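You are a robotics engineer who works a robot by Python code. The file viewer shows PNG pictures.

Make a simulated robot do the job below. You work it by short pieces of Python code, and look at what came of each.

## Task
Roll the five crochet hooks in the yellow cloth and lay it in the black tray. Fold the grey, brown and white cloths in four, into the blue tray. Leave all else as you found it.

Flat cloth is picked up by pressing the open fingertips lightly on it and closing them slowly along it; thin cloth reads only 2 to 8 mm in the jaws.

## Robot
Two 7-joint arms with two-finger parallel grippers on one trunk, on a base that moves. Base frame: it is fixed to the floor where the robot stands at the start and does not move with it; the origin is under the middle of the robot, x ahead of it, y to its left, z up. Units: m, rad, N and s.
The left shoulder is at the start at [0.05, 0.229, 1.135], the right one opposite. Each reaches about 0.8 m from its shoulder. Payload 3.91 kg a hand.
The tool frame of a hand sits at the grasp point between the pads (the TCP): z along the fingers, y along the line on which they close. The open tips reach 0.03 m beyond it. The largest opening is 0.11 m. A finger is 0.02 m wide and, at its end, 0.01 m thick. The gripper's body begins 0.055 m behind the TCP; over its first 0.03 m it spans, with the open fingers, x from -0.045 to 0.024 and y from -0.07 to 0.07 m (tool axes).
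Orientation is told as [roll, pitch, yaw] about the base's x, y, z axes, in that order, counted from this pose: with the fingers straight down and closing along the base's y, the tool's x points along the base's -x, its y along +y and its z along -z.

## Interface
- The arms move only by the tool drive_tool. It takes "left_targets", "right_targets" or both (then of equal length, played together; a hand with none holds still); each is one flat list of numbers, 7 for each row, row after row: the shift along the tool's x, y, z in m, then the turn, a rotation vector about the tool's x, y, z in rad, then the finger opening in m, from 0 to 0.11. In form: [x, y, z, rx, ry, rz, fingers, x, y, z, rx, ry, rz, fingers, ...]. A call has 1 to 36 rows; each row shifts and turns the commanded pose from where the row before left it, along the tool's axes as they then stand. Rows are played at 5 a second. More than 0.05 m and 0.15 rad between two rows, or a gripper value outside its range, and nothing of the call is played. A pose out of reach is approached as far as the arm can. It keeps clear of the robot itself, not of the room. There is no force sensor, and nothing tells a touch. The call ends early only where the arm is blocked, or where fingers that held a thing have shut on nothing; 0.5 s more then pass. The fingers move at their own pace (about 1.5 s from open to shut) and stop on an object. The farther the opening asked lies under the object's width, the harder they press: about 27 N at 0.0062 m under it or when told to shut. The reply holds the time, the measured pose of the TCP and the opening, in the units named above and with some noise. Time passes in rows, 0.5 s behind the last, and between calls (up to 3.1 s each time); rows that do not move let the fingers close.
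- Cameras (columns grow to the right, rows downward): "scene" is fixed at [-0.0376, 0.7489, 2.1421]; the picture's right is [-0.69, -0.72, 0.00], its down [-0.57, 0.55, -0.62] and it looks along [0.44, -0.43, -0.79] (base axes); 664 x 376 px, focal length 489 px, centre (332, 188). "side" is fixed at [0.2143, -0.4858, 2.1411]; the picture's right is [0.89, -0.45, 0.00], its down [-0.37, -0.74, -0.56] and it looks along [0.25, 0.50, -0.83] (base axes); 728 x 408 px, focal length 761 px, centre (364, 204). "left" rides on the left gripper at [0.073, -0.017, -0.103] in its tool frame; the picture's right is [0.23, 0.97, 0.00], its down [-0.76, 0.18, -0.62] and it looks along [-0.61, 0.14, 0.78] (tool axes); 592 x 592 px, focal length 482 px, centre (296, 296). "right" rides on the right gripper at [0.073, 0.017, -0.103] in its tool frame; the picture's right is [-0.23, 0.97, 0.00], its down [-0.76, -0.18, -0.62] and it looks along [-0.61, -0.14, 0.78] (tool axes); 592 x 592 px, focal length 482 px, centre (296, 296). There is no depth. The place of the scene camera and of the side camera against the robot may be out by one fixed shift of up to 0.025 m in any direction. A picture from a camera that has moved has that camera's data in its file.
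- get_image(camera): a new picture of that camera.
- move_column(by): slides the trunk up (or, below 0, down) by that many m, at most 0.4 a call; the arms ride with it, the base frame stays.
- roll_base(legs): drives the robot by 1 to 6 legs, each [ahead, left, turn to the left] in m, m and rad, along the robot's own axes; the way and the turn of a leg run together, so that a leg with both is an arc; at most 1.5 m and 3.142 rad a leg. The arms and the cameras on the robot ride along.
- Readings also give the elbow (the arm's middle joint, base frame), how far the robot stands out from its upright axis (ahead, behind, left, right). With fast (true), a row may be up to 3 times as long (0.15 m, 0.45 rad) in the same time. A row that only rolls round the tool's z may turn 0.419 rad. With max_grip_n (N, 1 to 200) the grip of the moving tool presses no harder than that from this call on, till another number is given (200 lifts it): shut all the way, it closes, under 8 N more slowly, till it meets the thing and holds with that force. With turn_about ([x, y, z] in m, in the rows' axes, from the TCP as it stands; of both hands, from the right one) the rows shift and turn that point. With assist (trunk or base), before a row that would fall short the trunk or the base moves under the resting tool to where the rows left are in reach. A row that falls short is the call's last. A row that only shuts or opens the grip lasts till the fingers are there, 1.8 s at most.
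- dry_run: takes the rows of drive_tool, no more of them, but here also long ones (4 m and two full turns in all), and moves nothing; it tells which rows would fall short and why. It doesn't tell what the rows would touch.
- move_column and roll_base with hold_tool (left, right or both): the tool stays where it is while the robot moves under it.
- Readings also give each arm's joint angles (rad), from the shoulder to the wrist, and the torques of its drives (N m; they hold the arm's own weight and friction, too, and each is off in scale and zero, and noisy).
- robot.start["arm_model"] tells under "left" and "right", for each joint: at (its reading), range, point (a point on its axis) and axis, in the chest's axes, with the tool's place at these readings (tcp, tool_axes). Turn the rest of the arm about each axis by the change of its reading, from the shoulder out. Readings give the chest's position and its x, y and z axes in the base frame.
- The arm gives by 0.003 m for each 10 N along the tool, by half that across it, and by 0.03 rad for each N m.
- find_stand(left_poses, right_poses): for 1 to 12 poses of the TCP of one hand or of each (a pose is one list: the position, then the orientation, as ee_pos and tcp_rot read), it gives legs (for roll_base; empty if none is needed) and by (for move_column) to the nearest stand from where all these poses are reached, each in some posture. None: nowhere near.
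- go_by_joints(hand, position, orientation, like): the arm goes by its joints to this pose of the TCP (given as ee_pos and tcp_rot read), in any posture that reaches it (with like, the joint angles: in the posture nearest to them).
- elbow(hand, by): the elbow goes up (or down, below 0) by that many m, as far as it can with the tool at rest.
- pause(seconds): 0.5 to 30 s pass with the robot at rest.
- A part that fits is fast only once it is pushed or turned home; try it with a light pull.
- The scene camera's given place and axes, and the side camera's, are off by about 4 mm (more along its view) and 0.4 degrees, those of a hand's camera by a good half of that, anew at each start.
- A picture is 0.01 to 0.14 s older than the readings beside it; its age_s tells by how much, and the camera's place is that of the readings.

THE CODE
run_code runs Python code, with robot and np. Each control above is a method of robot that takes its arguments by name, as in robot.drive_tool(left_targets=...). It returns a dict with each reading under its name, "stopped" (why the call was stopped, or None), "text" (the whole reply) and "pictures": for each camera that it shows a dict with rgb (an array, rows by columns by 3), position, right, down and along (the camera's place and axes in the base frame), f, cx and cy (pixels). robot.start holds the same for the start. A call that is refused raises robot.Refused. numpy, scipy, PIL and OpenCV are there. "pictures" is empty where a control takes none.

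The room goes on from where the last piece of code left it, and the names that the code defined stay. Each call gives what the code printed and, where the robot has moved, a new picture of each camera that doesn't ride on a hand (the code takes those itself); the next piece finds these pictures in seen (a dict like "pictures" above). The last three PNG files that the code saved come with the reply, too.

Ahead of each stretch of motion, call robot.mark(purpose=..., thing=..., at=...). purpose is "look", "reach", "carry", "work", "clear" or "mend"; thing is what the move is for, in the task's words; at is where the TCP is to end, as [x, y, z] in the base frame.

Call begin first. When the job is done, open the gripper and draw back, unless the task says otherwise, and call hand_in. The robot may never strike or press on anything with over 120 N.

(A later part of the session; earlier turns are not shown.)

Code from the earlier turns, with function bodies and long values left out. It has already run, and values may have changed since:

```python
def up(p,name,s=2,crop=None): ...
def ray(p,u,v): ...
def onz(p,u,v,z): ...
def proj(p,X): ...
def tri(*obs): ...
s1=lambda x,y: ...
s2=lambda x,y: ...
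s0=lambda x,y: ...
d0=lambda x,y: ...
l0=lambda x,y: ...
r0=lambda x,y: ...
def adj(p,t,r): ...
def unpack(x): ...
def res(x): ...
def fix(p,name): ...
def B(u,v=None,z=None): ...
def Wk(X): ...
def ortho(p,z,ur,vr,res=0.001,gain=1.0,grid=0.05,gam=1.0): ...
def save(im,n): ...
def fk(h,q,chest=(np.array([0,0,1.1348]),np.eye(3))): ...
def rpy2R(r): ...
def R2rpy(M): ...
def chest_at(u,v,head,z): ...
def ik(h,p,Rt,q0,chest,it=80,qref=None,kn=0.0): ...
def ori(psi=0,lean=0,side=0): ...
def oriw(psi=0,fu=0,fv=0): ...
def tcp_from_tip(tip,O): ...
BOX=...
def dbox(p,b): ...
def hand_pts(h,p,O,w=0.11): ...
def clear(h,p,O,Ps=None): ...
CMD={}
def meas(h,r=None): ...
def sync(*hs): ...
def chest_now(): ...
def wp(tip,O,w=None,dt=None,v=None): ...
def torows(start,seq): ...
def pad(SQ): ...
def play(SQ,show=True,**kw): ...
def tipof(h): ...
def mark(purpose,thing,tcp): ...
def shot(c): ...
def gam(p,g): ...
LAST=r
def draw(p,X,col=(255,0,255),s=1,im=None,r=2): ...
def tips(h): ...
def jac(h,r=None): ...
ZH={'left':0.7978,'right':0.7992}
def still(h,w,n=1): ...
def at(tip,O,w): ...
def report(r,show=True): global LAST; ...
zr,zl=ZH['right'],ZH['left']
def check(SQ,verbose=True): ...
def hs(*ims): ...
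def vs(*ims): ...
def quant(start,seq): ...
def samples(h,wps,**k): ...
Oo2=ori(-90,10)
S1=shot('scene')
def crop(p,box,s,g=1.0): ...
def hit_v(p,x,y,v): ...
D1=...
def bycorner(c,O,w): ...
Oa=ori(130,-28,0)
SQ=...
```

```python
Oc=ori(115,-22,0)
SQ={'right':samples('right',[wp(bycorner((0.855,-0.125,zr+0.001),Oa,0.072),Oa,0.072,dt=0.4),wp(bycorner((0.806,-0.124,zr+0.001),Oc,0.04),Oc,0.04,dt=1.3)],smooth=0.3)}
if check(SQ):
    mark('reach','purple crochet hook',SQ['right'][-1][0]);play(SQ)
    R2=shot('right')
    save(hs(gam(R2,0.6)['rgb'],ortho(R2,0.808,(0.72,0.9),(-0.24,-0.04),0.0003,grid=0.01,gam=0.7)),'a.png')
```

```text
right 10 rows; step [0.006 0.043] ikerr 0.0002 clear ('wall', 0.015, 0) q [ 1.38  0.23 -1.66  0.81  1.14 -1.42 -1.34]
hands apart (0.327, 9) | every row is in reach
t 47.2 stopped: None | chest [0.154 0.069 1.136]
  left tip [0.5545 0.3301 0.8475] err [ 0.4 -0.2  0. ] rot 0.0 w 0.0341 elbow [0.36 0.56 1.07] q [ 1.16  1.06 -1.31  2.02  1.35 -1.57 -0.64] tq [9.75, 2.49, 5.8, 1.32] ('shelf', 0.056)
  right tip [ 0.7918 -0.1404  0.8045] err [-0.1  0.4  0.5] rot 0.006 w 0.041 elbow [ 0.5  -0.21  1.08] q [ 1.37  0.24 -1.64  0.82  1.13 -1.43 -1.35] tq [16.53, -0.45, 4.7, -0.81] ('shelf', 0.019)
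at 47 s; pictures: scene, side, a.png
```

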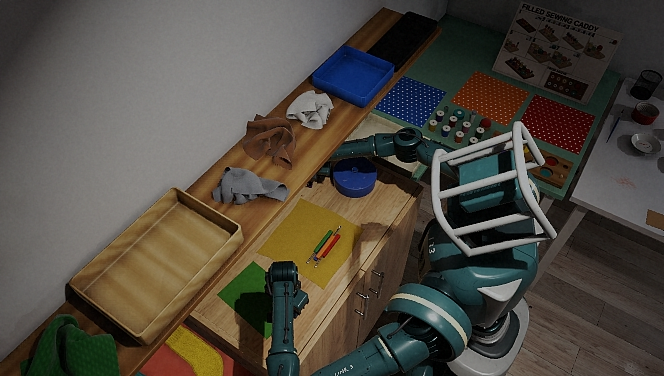

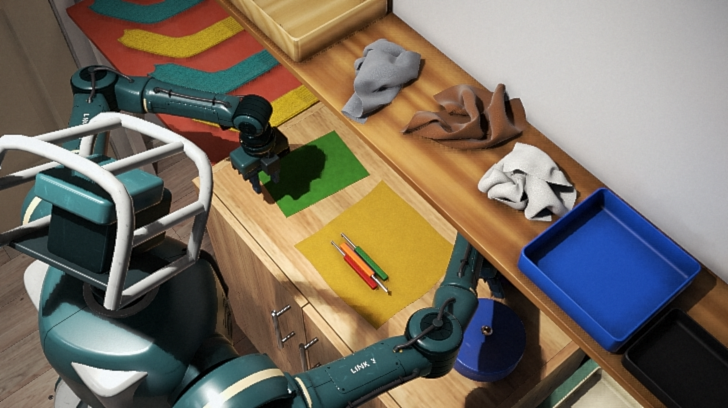

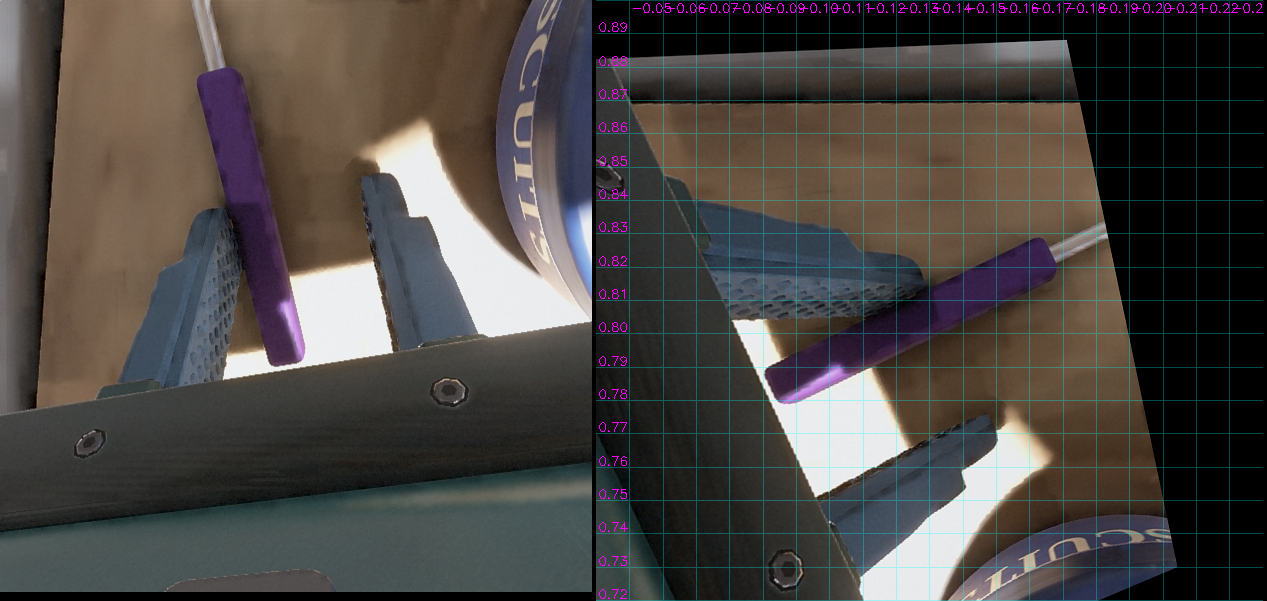

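```python
cc=(0.806,-0.124,zr+0.0006)
SQ={'right':[at(bycorner(cc,Oc,0.028),Oc,0.036),at(bycorner(cc,Oc,0.018),Oc,0.026),at(bycorner(cc,Oc,0.016),Oc,0.016),at(bycorner(cc,Oc,0.016),Oc,0.005),at(bycorner(cc,Oc,0.016),Oc,0.005)]}
mark('reach','purple crochet hook',SQ['right'][-1][0]);play(SQ)
if 0.010<LAST['right_width']<0.014:
    t0=tipof('right');Od=ori(90,-22,0)
    SQ={'right':samples('right',[wp(t0+[-0.006,0.006,0.014],Oc,v=0.04),wp((0.715,-0.01,zr+0.026),ori(112,-24,-6),v=0.13),wp((0.655,0.05,zr+0.04),ori(100,-23,-5),v=0.1),wp((0.6135,0.088,zr+0.042),Od,v=0.08)])}
    if check(SQ):
        mark('carry','purple crochet hook',SQ['right'][-1][0]);play(SQ)
        R2=shot('right')
        save(hs(gam(R2,0.7)['rgb'],ortho(R2,0.822,(0.52,0.70),(-0.0,0.2),0.0003,grid=0.01,gam=0.7)),'a.png')
```

```text
t 48.8 stopped: None | chest [0.154 0.069 1.136]
  left tip [0.5546 0.3301 0.8475] err [ 0.5 -0.2  0. ] rot 0.0 w 0.0341 elbow [0.36 0.56 1.07] q [ 1.16  1.06 -1.31  2.02  1.35 -1.57 -0.64] tq [9.57, 2.61, 5.89, 1.23] ('shelf', 0.056)
  right tip [ 0.8025 -0.1359  0.8037] err [-0.1 -0.1  0.1] rot 0.003 w 0.0122 elbow [ 0.51 -0.19  1.07] q [ 1.37  0.17 -1.64  0.69  1.13 -1.41 -1.4 ] tq [17.0, -0.74, 3.85, -0.78] ('shelf', 0.019)
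right 18 rows; step [0.025 0.064] ikerr 0.0001 clear ('shelf', 0.01, 3) q [ 1.33 -0.11 -1.54  1.14  1.21 -1.89 -0.34]
hands apart (0.072, 17) | every row is in reach
t 52.8 stopped: None | chest [0.154 0.069 1.137]
  left tip [0.5547 0.3302 0.8475] err [ 0.5 -0.1  0. ] rot 0.0 w 0.0341 elbow [0.36 0.56 1.07] q [ 1.16  1.06 -1.31  2.02  1.35 -1.57 -0.64] tq [9.55, 2.71, 5.8, 1.41] ('shelf', 0.056)
  right tip [0.613  0.0875 0.8417] err [-0.5 -0.5  0.5] rot 0.002 w 0.0122 elbow [ 0.5  -0.11  1.08] q [ 1.39 -0.1  -1.63  1.15  1.3  -1.83 -0.31] tq [14.0, -1.8, 5.98, -0.28] ('shelf', 0.021)
at 53 s; pictures: scene, side, a.png
```

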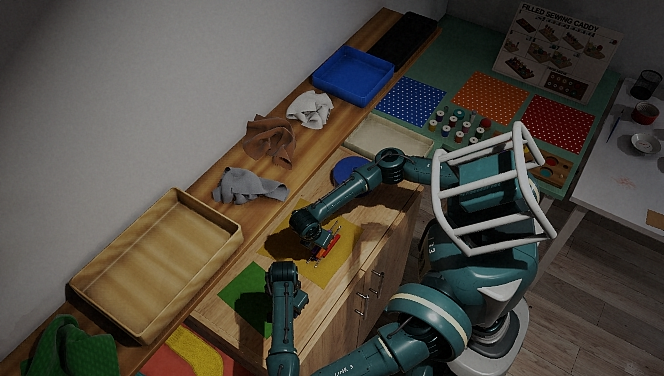

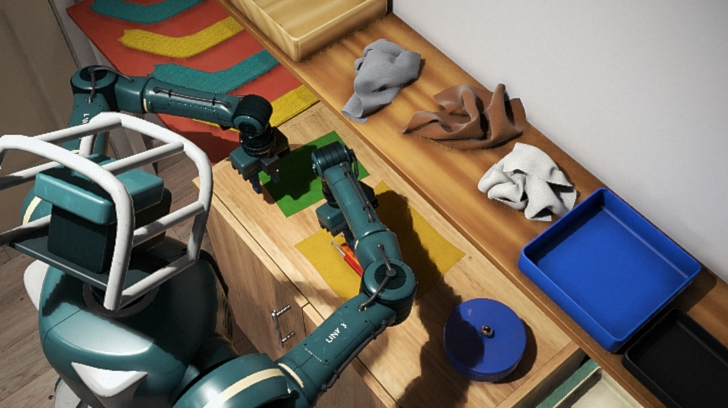

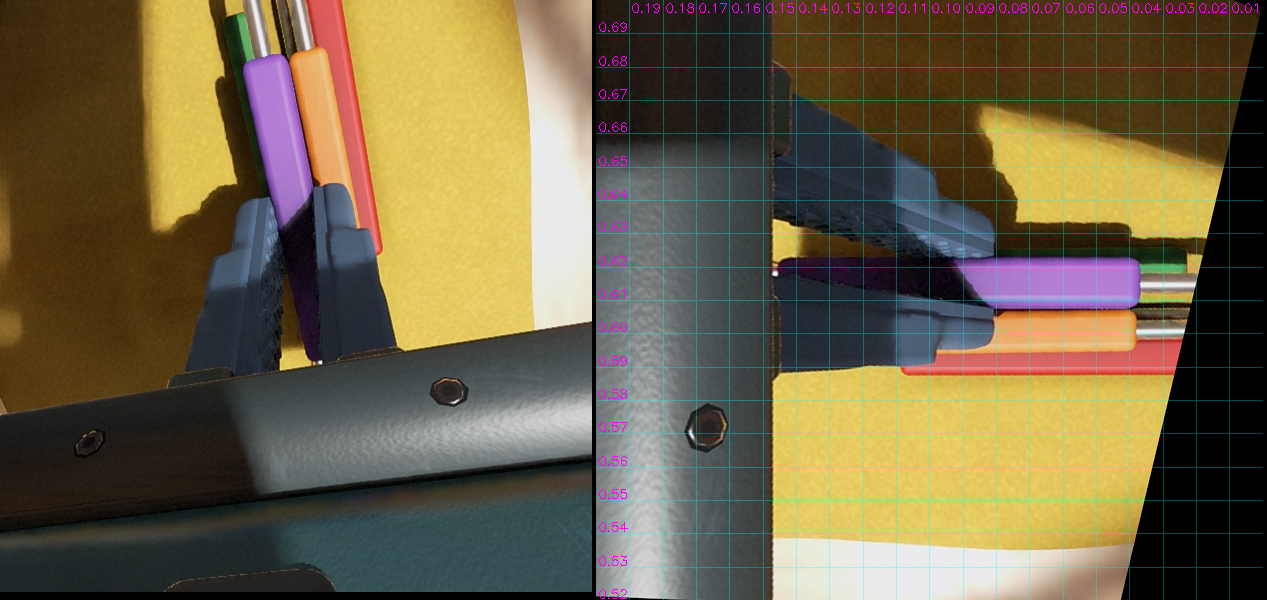

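```python
SQ={'right':samples('right',[wp((0.6148,0.087,zr+0.0285),Od,v=0.03)])}
SQ['right']+=[SQ['right'][-1]]+[SQ['right'][-1][:2]+(0.019,)]*2
if check(SQ):
    mark('carry','purple crochet hook',SQ['right'][-1][0]);play(SQ)
    R2=shot('right');save(gam(R2,0.7)['rgb'],'a.png')
    Ol,Or=ori(-90),ori(90)
    SQ={'right':samples('right',[wp((0.612,0.085,zr+0.043),Od,0.019,v=0.05),wp((0.551,0.013,zr+0.035),Or,0.038,v=0.1),wp((0.551,0.013,zr+0.02),Or,0.038,v=0.06)]),
        'left':samples('left',[wp((0.549,0.146,zl+0.035),Ol,0.038,v=0.15),wp((0.549,0.146,zl+0.02),Ol,0.038,v=0.06)],delay=0.6)}
    if check(SQ):
        mark('reach','yellow cloth',SQ['right'][-1][0]);play(SQ)
        L2=shot('left');R2=shot('right');save(hs(gam(L2,1)['rgb'],gam(R2,1)['rgb'])[:440],'b.png')
        save(hs(ortho(L2,0.7995,(0.48,0.66),(0.04,0.24),0.0003,grid=0.01),ortho(R2,0.801,(0.48,0.66),(-0.08,0.12),0.0003,grid=0.01)),'c.png')
```

```text
right 8 rows; step [0.005 0.   ] ikerr 0.0 clear ('shelf', 0.022, 0) q [ 1.37 -0.11 -1.64  1.13  1.29 -1.81 -0.33]
hands apart (0.072, 0) | every row is in reach
t 54.7 stopped: None | chest [0.154 0.069 1.137]
  left tip [0.5547 0.3302 0.8475] err [ 0.5 -0.1  0. ] rot 0.0 w 0.0341 elbow [0.36 0.56 1.07] q [ 1.16  1.06 -1.31  2.02  1.35 -1.57 -0.64] tq [9.55, 2.41, 5.73, 1.36] ('shelf', 0.056)
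  right tip [0.6151 0.0866 0.8284] err [ 0.2 -0.4  0.7] rot 0.003 w 0.019 elbow [ 0.5  -0.11  1.07] q [ 1.37 -0.11 -1.64  1.13  1.28 -1.81 -0.32] tq [14.08, -1.78, 5.71, -0.22] ('shelf', 0.031)
right 13 rows; step [0.02  0.073] ikerr 0.0001 clear ('shelf', 0.024, 2) q [ 1.25  0.45 -1.52  1.84  1.27 -1.56 -0.19]
left 13 rows; step [0.028 0.001] ikerr 0.0001 clear ('shelf', 0.056, 0) q [ 1.15  0.52 -1.41  1.89  1.21 -1.63 -0.23]
hands apart (0.033, 11) | every row is in reach
t 57.6 stopped: None | chest [0.154 0.069 1.137]
  left tip [0.5487 0.1461 0.8175] err [-0.3 -0.  -0.3] rot 0.005 w 0.0381 elbow [0.46 0.43 1.03] q [ 1.15  0.51 -1.41  1.89  1.21 -1.64 -0.23] tq [11.37, 0.59, 5.92, 2.24] ('shelf', 0.075)
  right tip [0.5512 0.0128 0.8193] err [ 0.2 -0.1  0.1] rot 0.005 w 0.0354 elbow [ 0.48 -0.28  1.04] q [ 1.24  0.45 -1.5   1.84  1.26 -1.58 -0.19] tq [12.54, -0.65, 6.39, 0.37] ('shelf', 0.072)
at 58 s; pictures: scene, side, a.png, b.png, c.png
```

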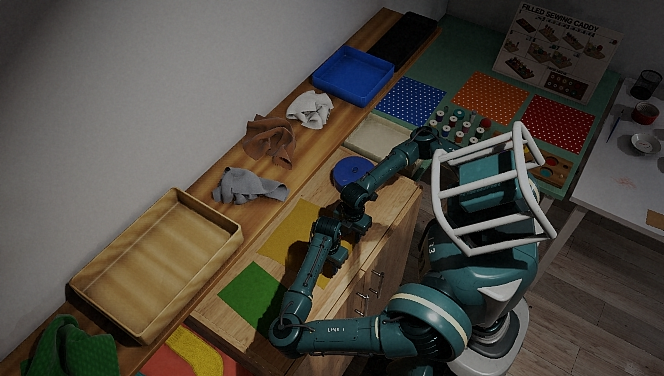

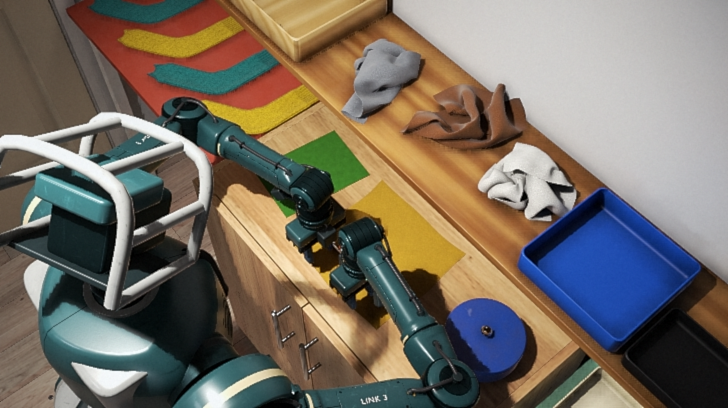

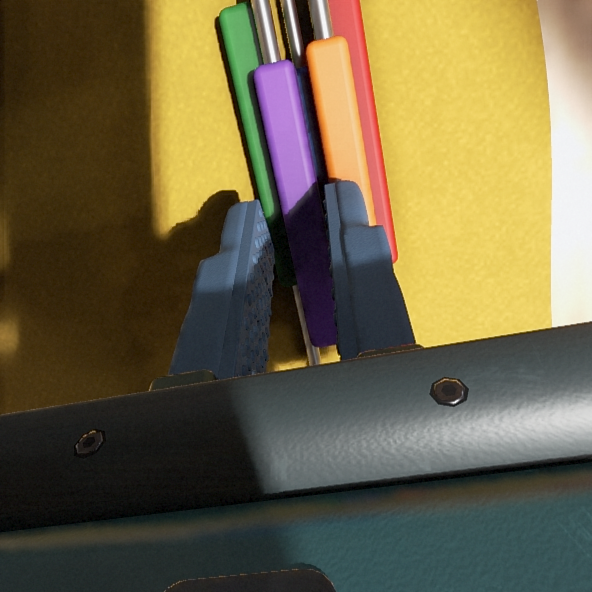

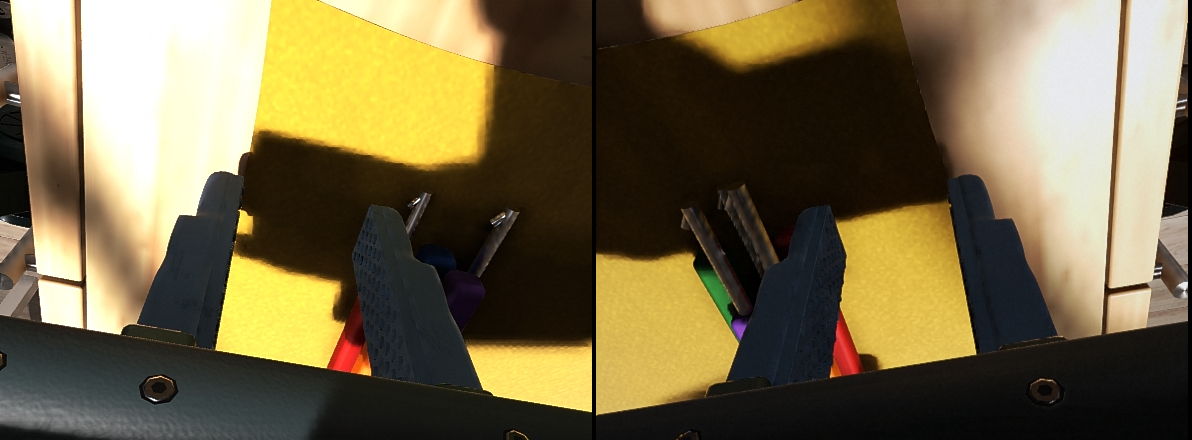

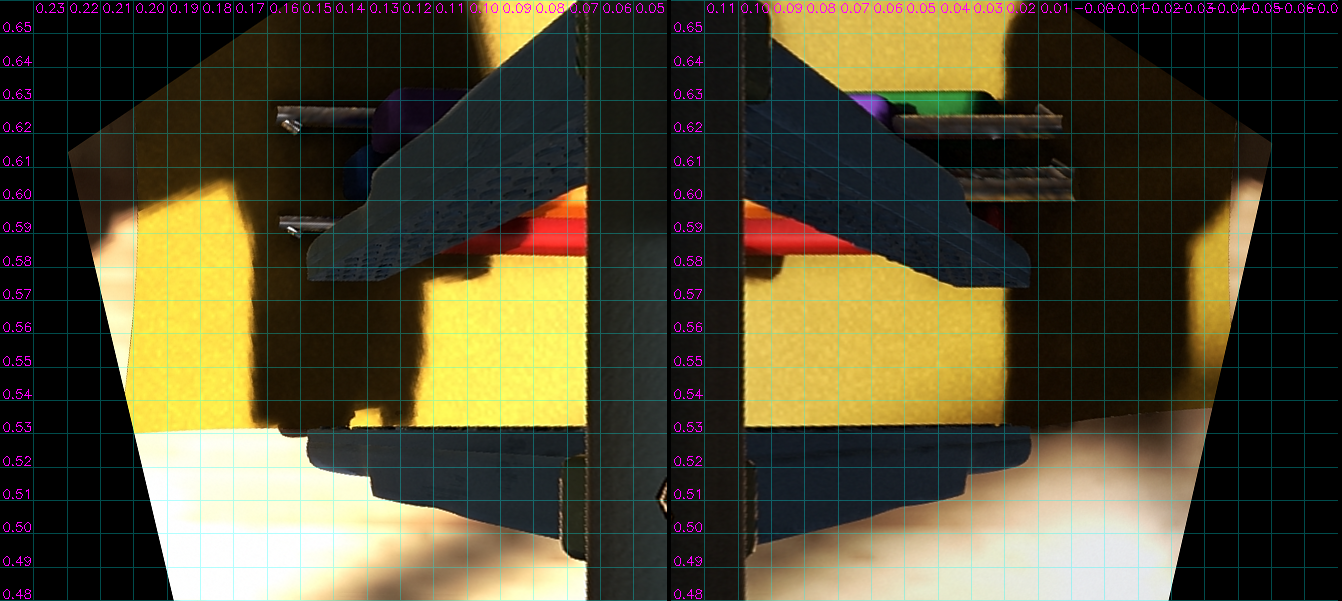

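```python
SQ={'left':samples('left',[wp((0.549,0.146,zl-0.0005),Ol,0.032,v=0.035)]),'right':samples('right',[wp((0.552,0.013,zr-0.0005),Or,0.031,v=0.035)])}
if check(SQ):
    mark('reach','yellow cloth',SQ['right'][-1][0]);play(SQ)
    L2=shot('left');R2=shot('right');save(hs(gam(L2,.7)['rgb'],gam(R2,.7)['rgb'])[:440],'b.png')
```

```text
left 5 rows; step [0.007 0.   ] ikerr 0.0001 clear ('shelf', 0.075, 0) q [ 1.12  0.51 -1.43  1.87  1.17 -1.6  -0.25]
right 5 rows; step [0.007 0.   ] ikerr 0.0001 clear ('shelf', 0.073, 0) q [ 1.21  0.45 -1.53  1.82  1.23 -1.54 -0.2 ]
hands apart (0.033, 0) | every row is in reach
t 58.9 stopped: None | chest [0.154 0.069 1.137]
  left tip [0.5489 0.1467 0.7987] err [-0.1  0.6  1.4] rot 0.006 w 0.0341 elbow [0.46 0.43 1.02] q [ 1.12  0.51 -1.43  1.87  1.17 -1.6  -0.24] tq [10.19, -0.2, 4.66, 1.61] ('shelf', 0.086)
  right tip [0.5519 0.013  0.8001] err [-0.1  0.   1.4] rot 0.005 w 0.0314 elbow [ 0.47 -0.28  1.04] q [ 1.22  0.45 -1.54  1.82  1.23 -1.53 -0.2 ] tq [11.07, -0.52, 5.78, 0.33] ('shelf', 0.083)
at 59 s; pictures: scene, side, b.png
```

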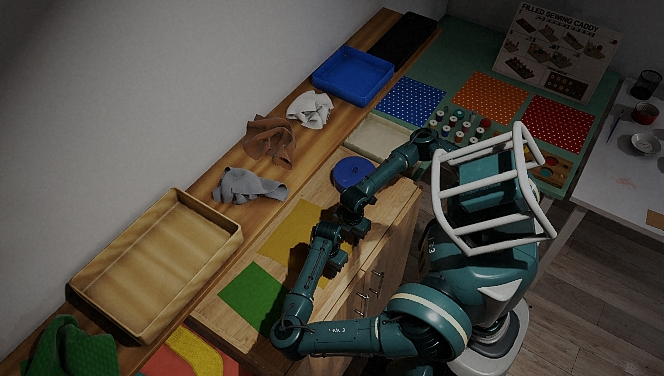

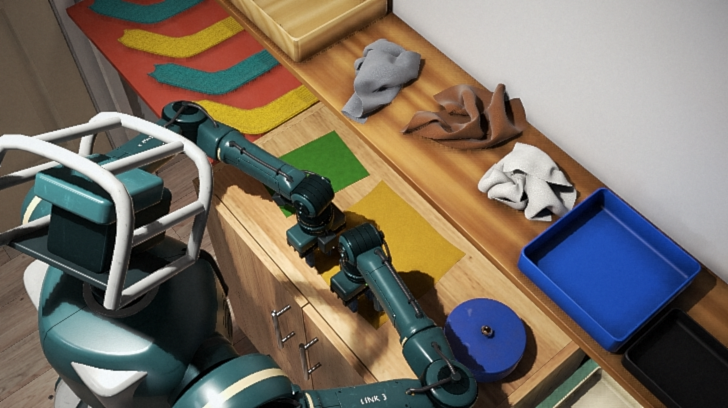

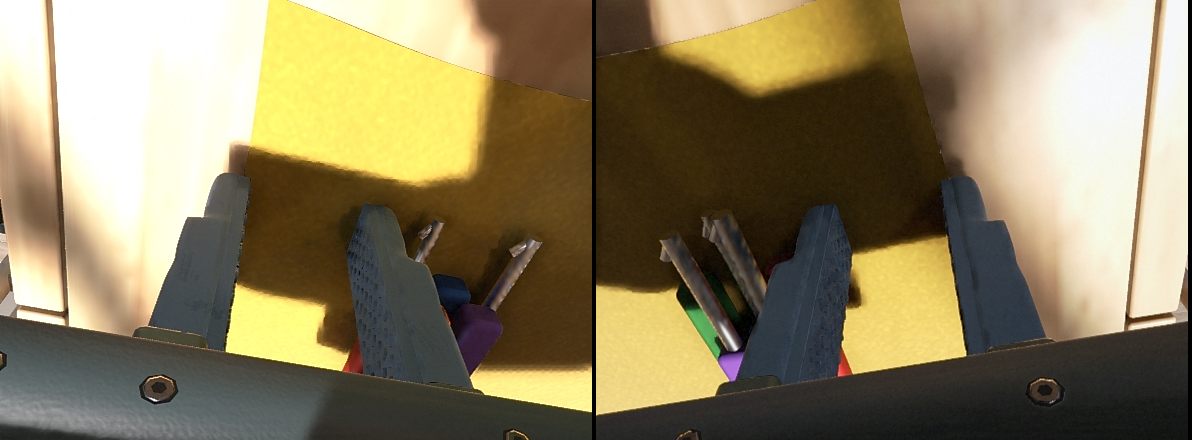

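```python
def pinch(h,shift=(0,0,0),step=0.005,w_end=0.0):
    p,O,w=CMD[h];ws=list(np.arange(w-step,0.0115,-step));n=len(ws)+1;sh=np.asarray(shift,float)
    seq=[(p+sh/n,O,w)]+[(p+sh*min(1,(i+2)/n),O,float(x)) for i,x in enumerate(ws)]
    return seq+[(p+sh,O,w_end)]*2
SQ={'left':pinch('left',(0.011,0,0)),'right':pinch('right',(0.011,0,0))}
mark('work','yellow cloth',SQ['right'][-1][0]);play(SQ)
L2=shot('left');R2=shot('right');save(hs(gam(L2,.7)['rgb'],gam(R2,.7)['rgb'])[:440],'b.png')
```

```text
t 65.3 stopped: None | chest [0.154 0.069 1.137]
  left tip [0.5601 0.146  0.7985] err [0.1 0.1 1.2] rot 0.003 w 0.0075 elbow [0.46 0.43 1.02] q [ 1.12  0.5  -1.42  1.83  1.18 -1.59 -0.28] tq [11.05, 0.68, 4.84, 1.86] ('shelf', 0.077)
  right tip [0.5625 0.0125 0.7999] err [-0.4 -0.5  1.2] rot 0.007 w 0.007 elbow [ 0.48 -0.27  1.04] q [ 1.23  0.44 -1.54  1.78  1.25 -1.52 -0.24] tq [11.78, -0.65, 5.81, 0.01] ('shelf', 0.074)
at 65 s; pictures: scene, side, b.png
```

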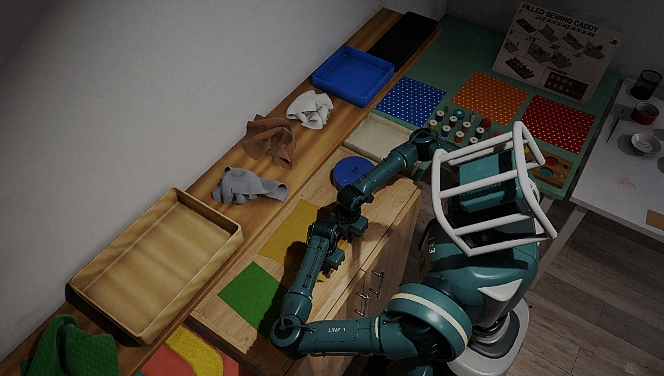

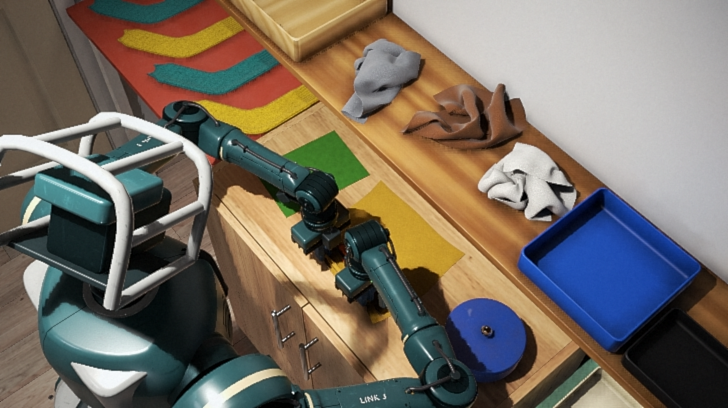

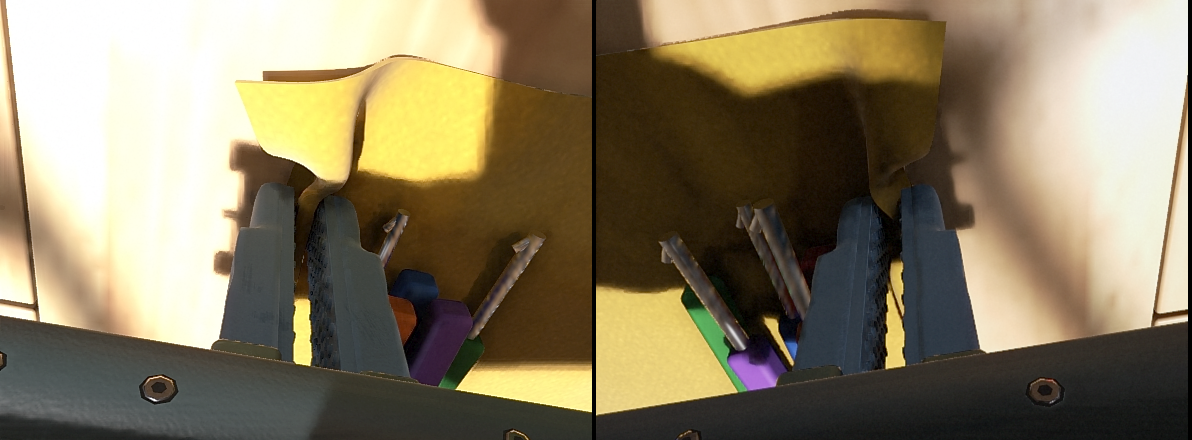

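```python
def arc(h,pts,v=0.05):
    z=ZH[h];vv=tipof(h)[1];psi=-90 if h=='left' else 90
    return samples(h,[wp((u,vv,z+dz),oriw(psi,fu),v=v) for u,dz,fu in pts])
A=[(0.563,0.014,0),(0.574,0.030,2),(0.592,0.039,6),(0.615,0.041,10)]
SQ={h:arc(h,A) for h in('left','right')}
def views(box=(0.46,0.82),vb=(-0.1,0.26),z=0.805,hand=True,g=0.75):
    global S1,D1,L2,R2
    S1=shot('scene');D1=shot('side');L2=shot('left');R2=shot('right')
    save(hs(ortho(S1,z,box,vb,0.0006,gam=0.6),ortho(D1,z,box,vb,0.0006,gam=0.85)),'a.png')
    if hand: save(hs(gam(L2,g)['rgb'],gam(R2,g)['rgb'])[:440],'b.png')
if check(SQ):
    mark('work','yellow cloth',SQ['right'][-1][0]);play(SQ);views()
```

```text
left 10 rows; step [0.009 0.033] ikerr 0.0002 clear ('shelf', 0.042, 8) q [ 1.21  0.49 -1.4   1.8   1.1  -1.59 -0.31]
right 10 rows; step [0.009 0.033] ikerr 0.0002 clear ('shelf', 0.041, 9) q [ 1.31  0.43 -1.51  1.76  1.16 -1.52 -0.25]
hands apart (0.033, 0) | every row is in reach
t 67.7 stopped: None | chest [0.154 0.069 1.137]
  left tip [0.615  0.1462 0.8391] err [-0.   0.3  0.3] rot 0.003 w 0.0075 elbow [0.47 0.43 1.04] q [ 1.21  0.49 -1.39  1.8   1.09 -1.59 -0.3 ] tq [12.47, -0.51, 6.0, 1.45] ('shelf', 0.042)
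  right tip [0.6147 0.0126 0.8411] err [-0.3 -0.3  0.9] rot 0.004 w 0.007 elbow [ 0.48 -0.27  1.06] q [ 1.31  0.43 -1.5   1.76  1.16 -1.53 -0.24] tq [12.47, -1.27, 6.43, -0.14] ('shelf', 0.041)
at 68 s; pictures: scene, side, a.png, b.png
```

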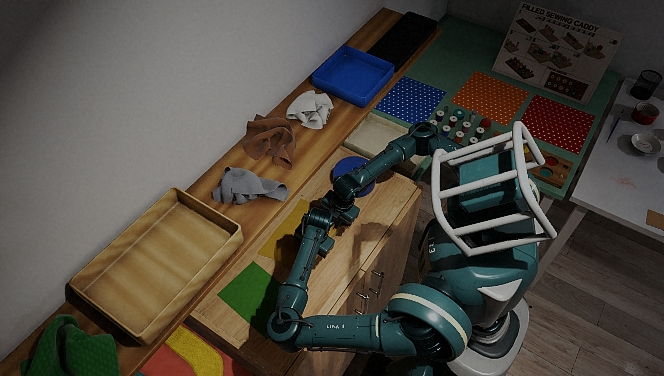

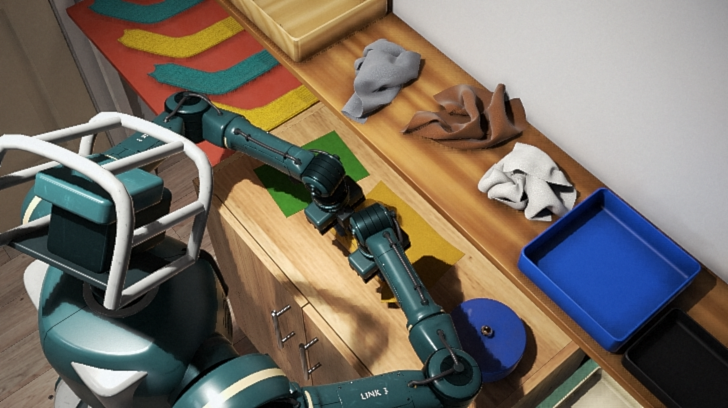

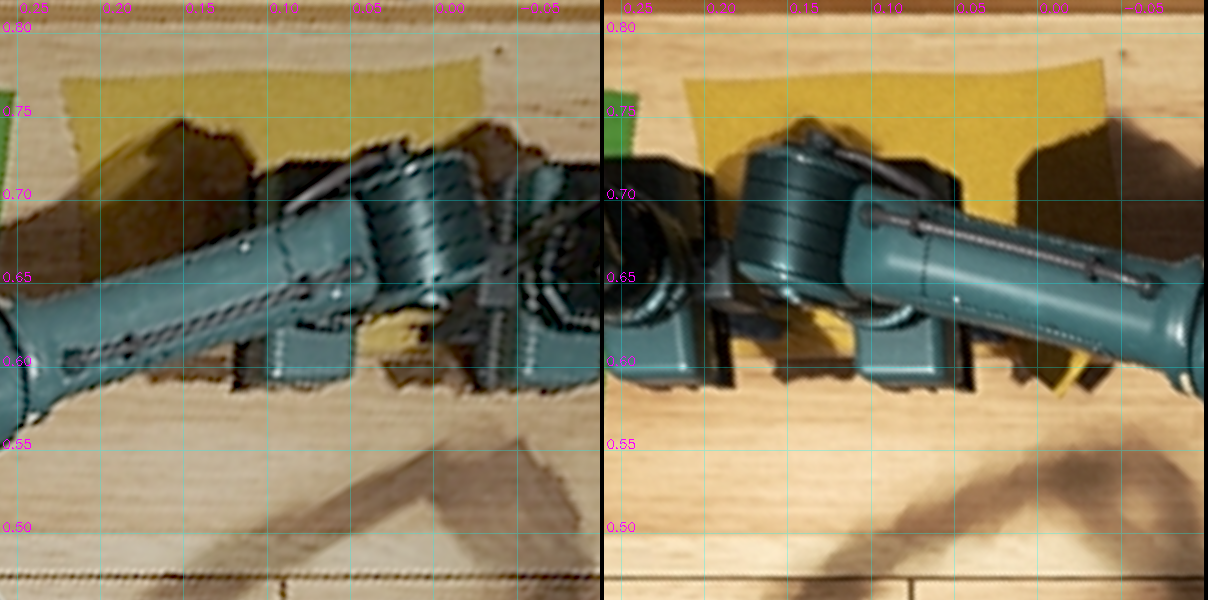

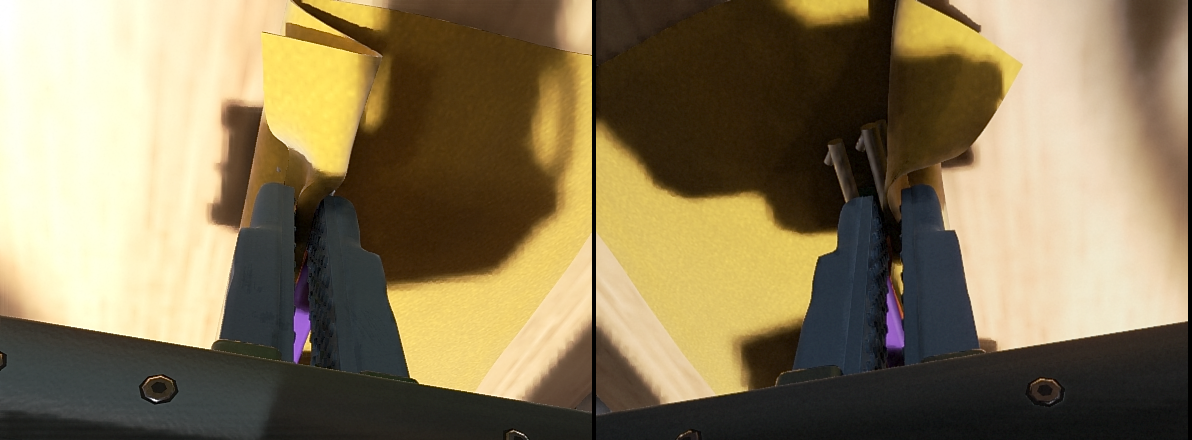

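```python
A=[(0.642,0.039,11),(0.666,0.030,10),(0.682,0.018,8)]
SQ={h:arc(h,A) for h in('left','right')}
if check(SQ):
    mark('work','yellow cloth',SQ['right'][-1][0]);play(SQ);views()
```

```text
left 10 rows; step [0.009 0.014] ikerr 0.0002 clear ('shelf', 0.015, 6) q [ 1.22  0.38 -1.39  1.45  1.12 -1.5  -0.53]
right 10 rows; step [0.009 0.014] ikerr 0.0002 clear ('shelf', 0.014, 6) q [ 1.3   0.33 -1.5   1.41  1.19 -1.45 -0.48]
hands apart (0.033, 0) | every row is in reach
t 70.2 stopped: None | chest [0.154 0.069 1.137]
  left tip [0.6819 0.1461 0.8159] err [-0.1  0.2  0.1] rot 0.003 w 0.0075 elbow [0.48 0.39 1.04] q [ 1.22  0.38 -1.38  1.45  1.12 -1.51 -0.53] tq [13.78, -0.37, 5.63, 2.3] ('shelf', 0.019)
  right tip [0.6823 0.0128 0.8179] err [ 0.2 -0.2  0.7] rot 0.004 w 0.007 elbow [ 0.49 -0.24  1.06] q [ 1.29  0.33 -1.49  1.41  1.19 -1.45 -0.48] tq [14.09, -0.78, 6.18, 0.42] ('shelf', 0.017)
at 70 s; pictures: scene, side, a.png, b.png
```

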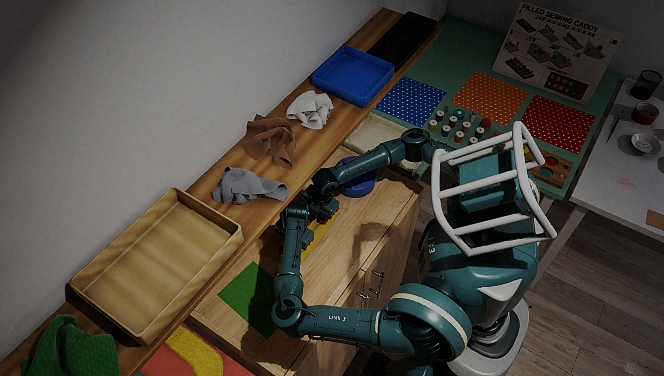

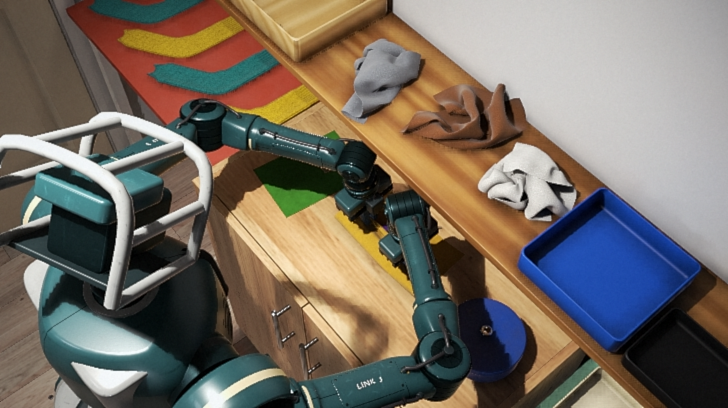

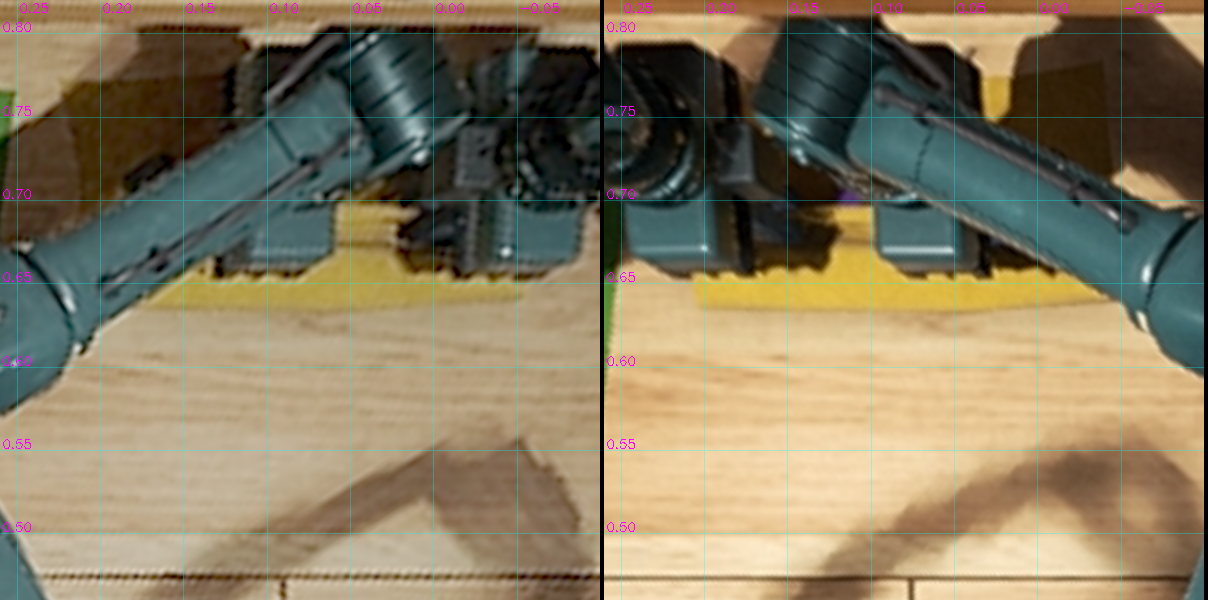

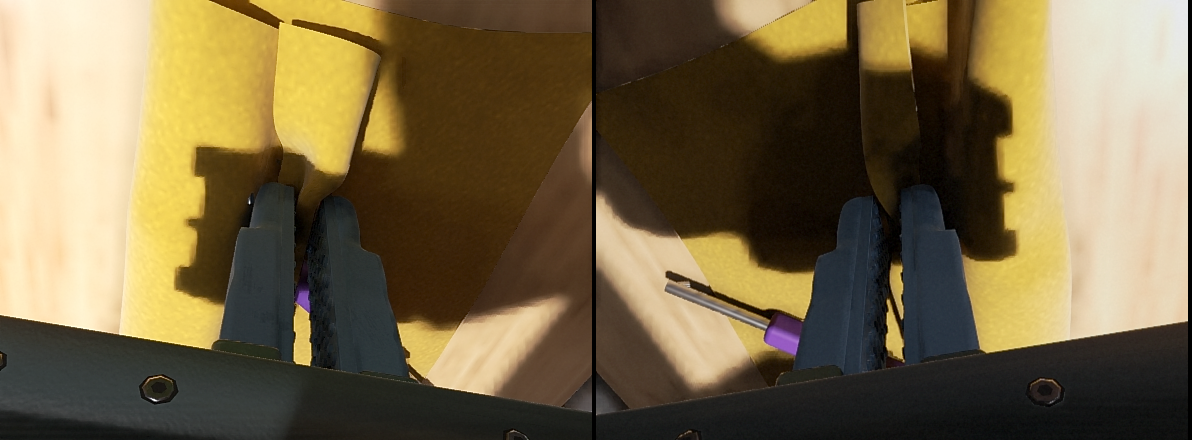

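```python
save(hs(crop(L2,(120,0,480,400),2.4,0.6),crop(R2,(40,0,500,400),2.4,0.6)),'a.png')
save(hs(ortho(L2,0.806,(0.6,0.84),(0.0,0.24),0.0004,grid=0.02,gam=.6),ortho(R2,0.806,(0.6,0.84),(-0.06,0.18),0.0004,grid=0.02,gam=.6)),'b.png')
```

```text
at 70 s; pictures: a.png, b.png
```

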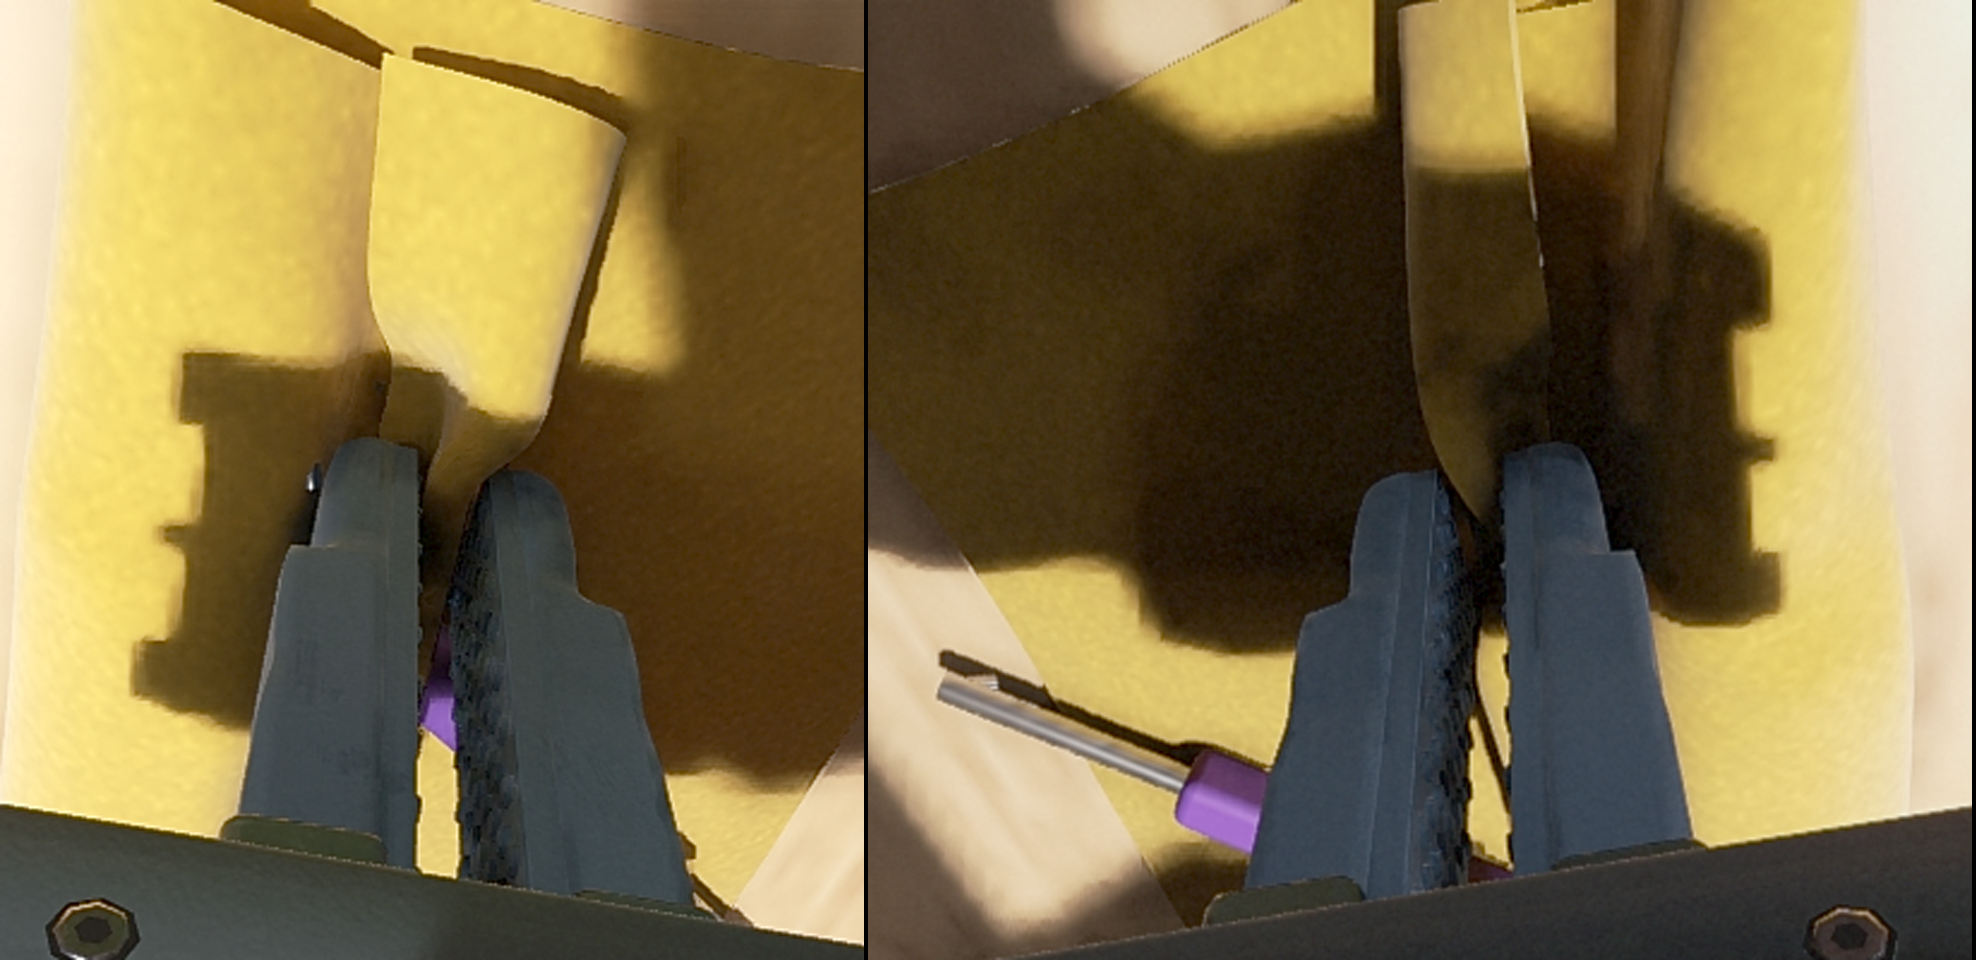

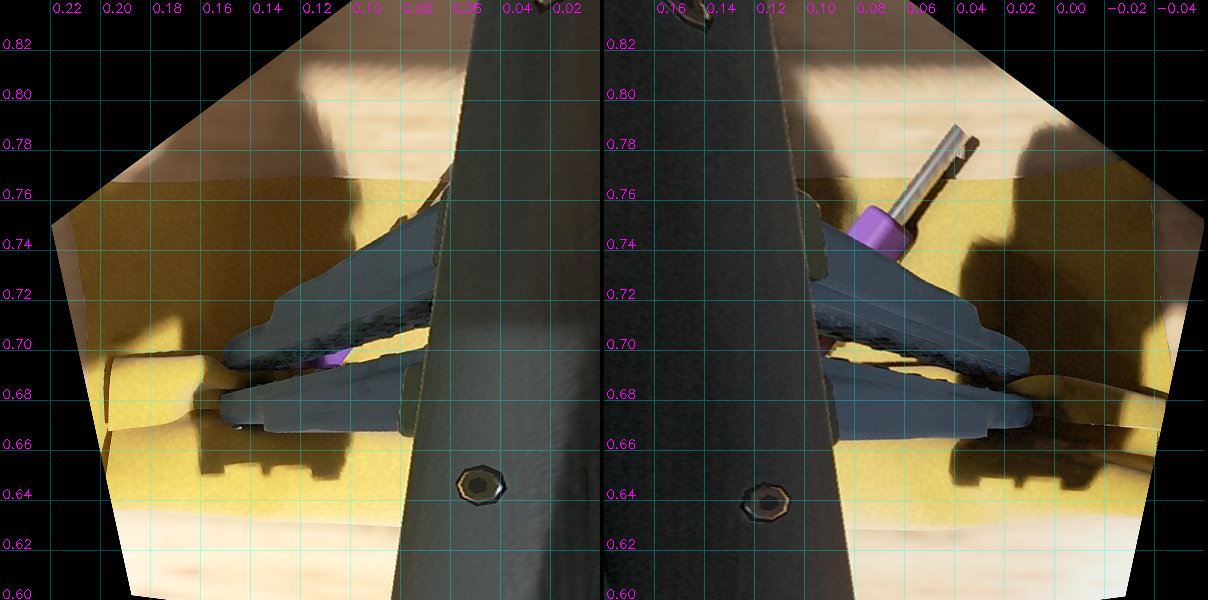

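```python
A=[(0.675,0.036,16),(0.648,0.058,20),(0.612,0.056,15),(0.583,0.034,6),(0.569,0.006,0)]
SQ={h:arc(h,A,v=0.07) for h in('left','right')}
if check(SQ):
    mark('mend','yellow cloth',SQ['right'][-1][0]);play(SQ);views()
```

```text
left 13 rows; step [0.014 0.064] ikerr 0.0002 clear ('shelf', 0.017, 1) q [ 1.13  0.49 -1.4   1.8   1.18 -1.61 -0.3 ]
right 13 rows; step [0.014 0.064] ikerr 0.0002 clear ('shelf', 0.016, 0) q [ 1.22  0.43 -1.51  1.76  1.25 -1.54 -0.25]
hands apart (0.033, 0) | every row is in reach
t 73.3 stopped: None | chest [0.154 0.069 1.137]
  left tip [0.5693 0.1464 0.8037] err [ 0.2  0.5 -0.1] rot 0.005 w 0.0075 elbow [0.46 0.43 1.02] q [ 1.14  0.5  -1.41  1.8   1.19 -1.6  -0.3 ] tq [12.16, 0.68, 5.69, 2.47] ('shelf', 0.067)
  right tip [0.5689 0.0126 0.8056] err [-0.2 -0.4  0.4] rot 0.004 w 0.007 elbow [ 0.48 -0.27  1.04] q [ 1.24  0.44 -1.53  1.76  1.26 -1.52 -0.24] tq [12.33, -0.3, 6.37, 0.75] ('shelf', 0.066)
at 73 s; pictures: scene, side, a.png, b.png
```

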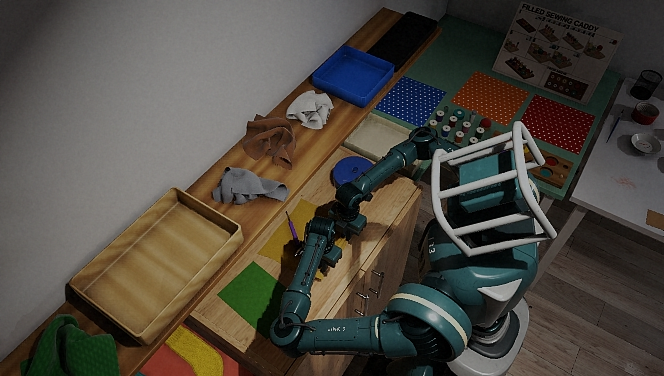

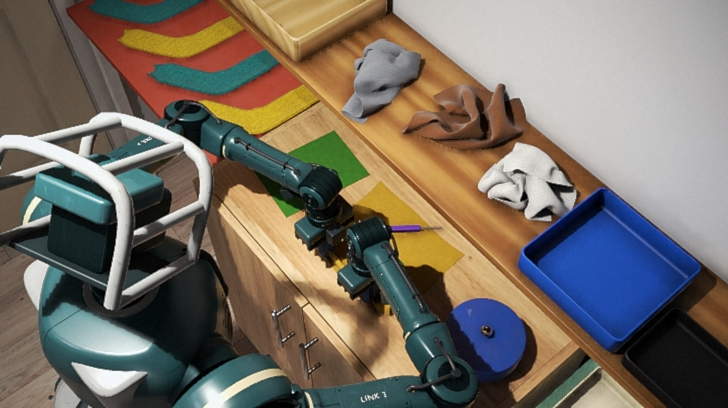

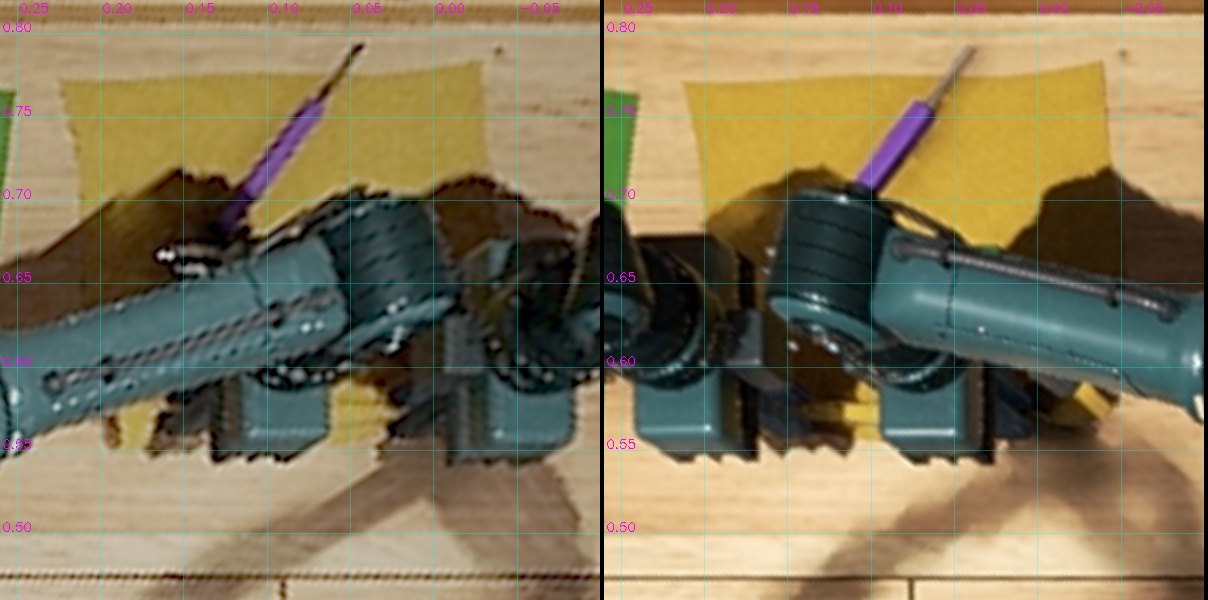

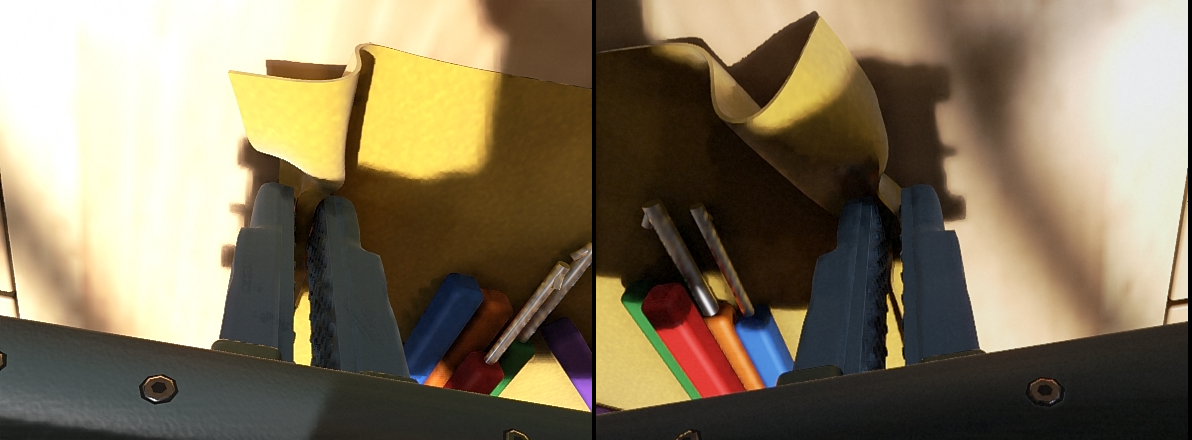

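```python
def unpinch(h,shift=(0,0,0),w=0.034,n=3):
    p,O,w0=CMD[h];sh=np.asarray(shift,float)
    return [(p+sh*(i+1)/n,O,0.012+(w-0.012)*i/(n-1)) for i in range(n)]
Opp=ori(-35,15)
SQ={'left':unpinch('left',(-0.016,0,-0.003)),'right':unpinch('right',(-0.016,0,-0.003))}
SQ['left']+=samples('left',[wp((0.55,0.146,zl+0.045),Ol,v=0.08),wp((0.64,0.13,zl+0.05),ori(-62,14)),wp((0.717,0.095,zl+0.026),Opp,0.036,v=0.1)],start=SQ['left'][-1])
SQ['right']+=samples('right',[wp((0.55,0.013,zr+0.045),Or,v=0.08),wp((0.545,-0.06,zr+0.05),Or,v=0.1)],start=SQ['right'][-1])
if check(SQ):
    mark('mend','purple crochet hook',SQ['left'][-1][0]);play(SQ);views()
    save(hs(ortho(L2,0.809,(0.6,0.8),(0.0,0.2),0.0003,grid=0.01,gam=.6),ortho(R2,0.809,(0.5,0.7),(-0.08,0.12),0.0003,grid=0.01,gam=.7)),'c.png')
```

```text
left 17 rows; step [0.019 0.117] ikerr 0.0001 clear ('shelf', 0.005, 12) q [ 1.15  0.27 -1.24  1.32  1.03 -1.41  0.35]
right 17 rows; step [0.018 0.   ] ikerr 0.0002 clear ('shelf', 0.063, 6) q [ 1.29  0.69 -1.48  2.    1.34 -1.58 -0.28]
hands apart (0.033, 0) | every row is in reach
at 73 s; pictures: scene, side
```

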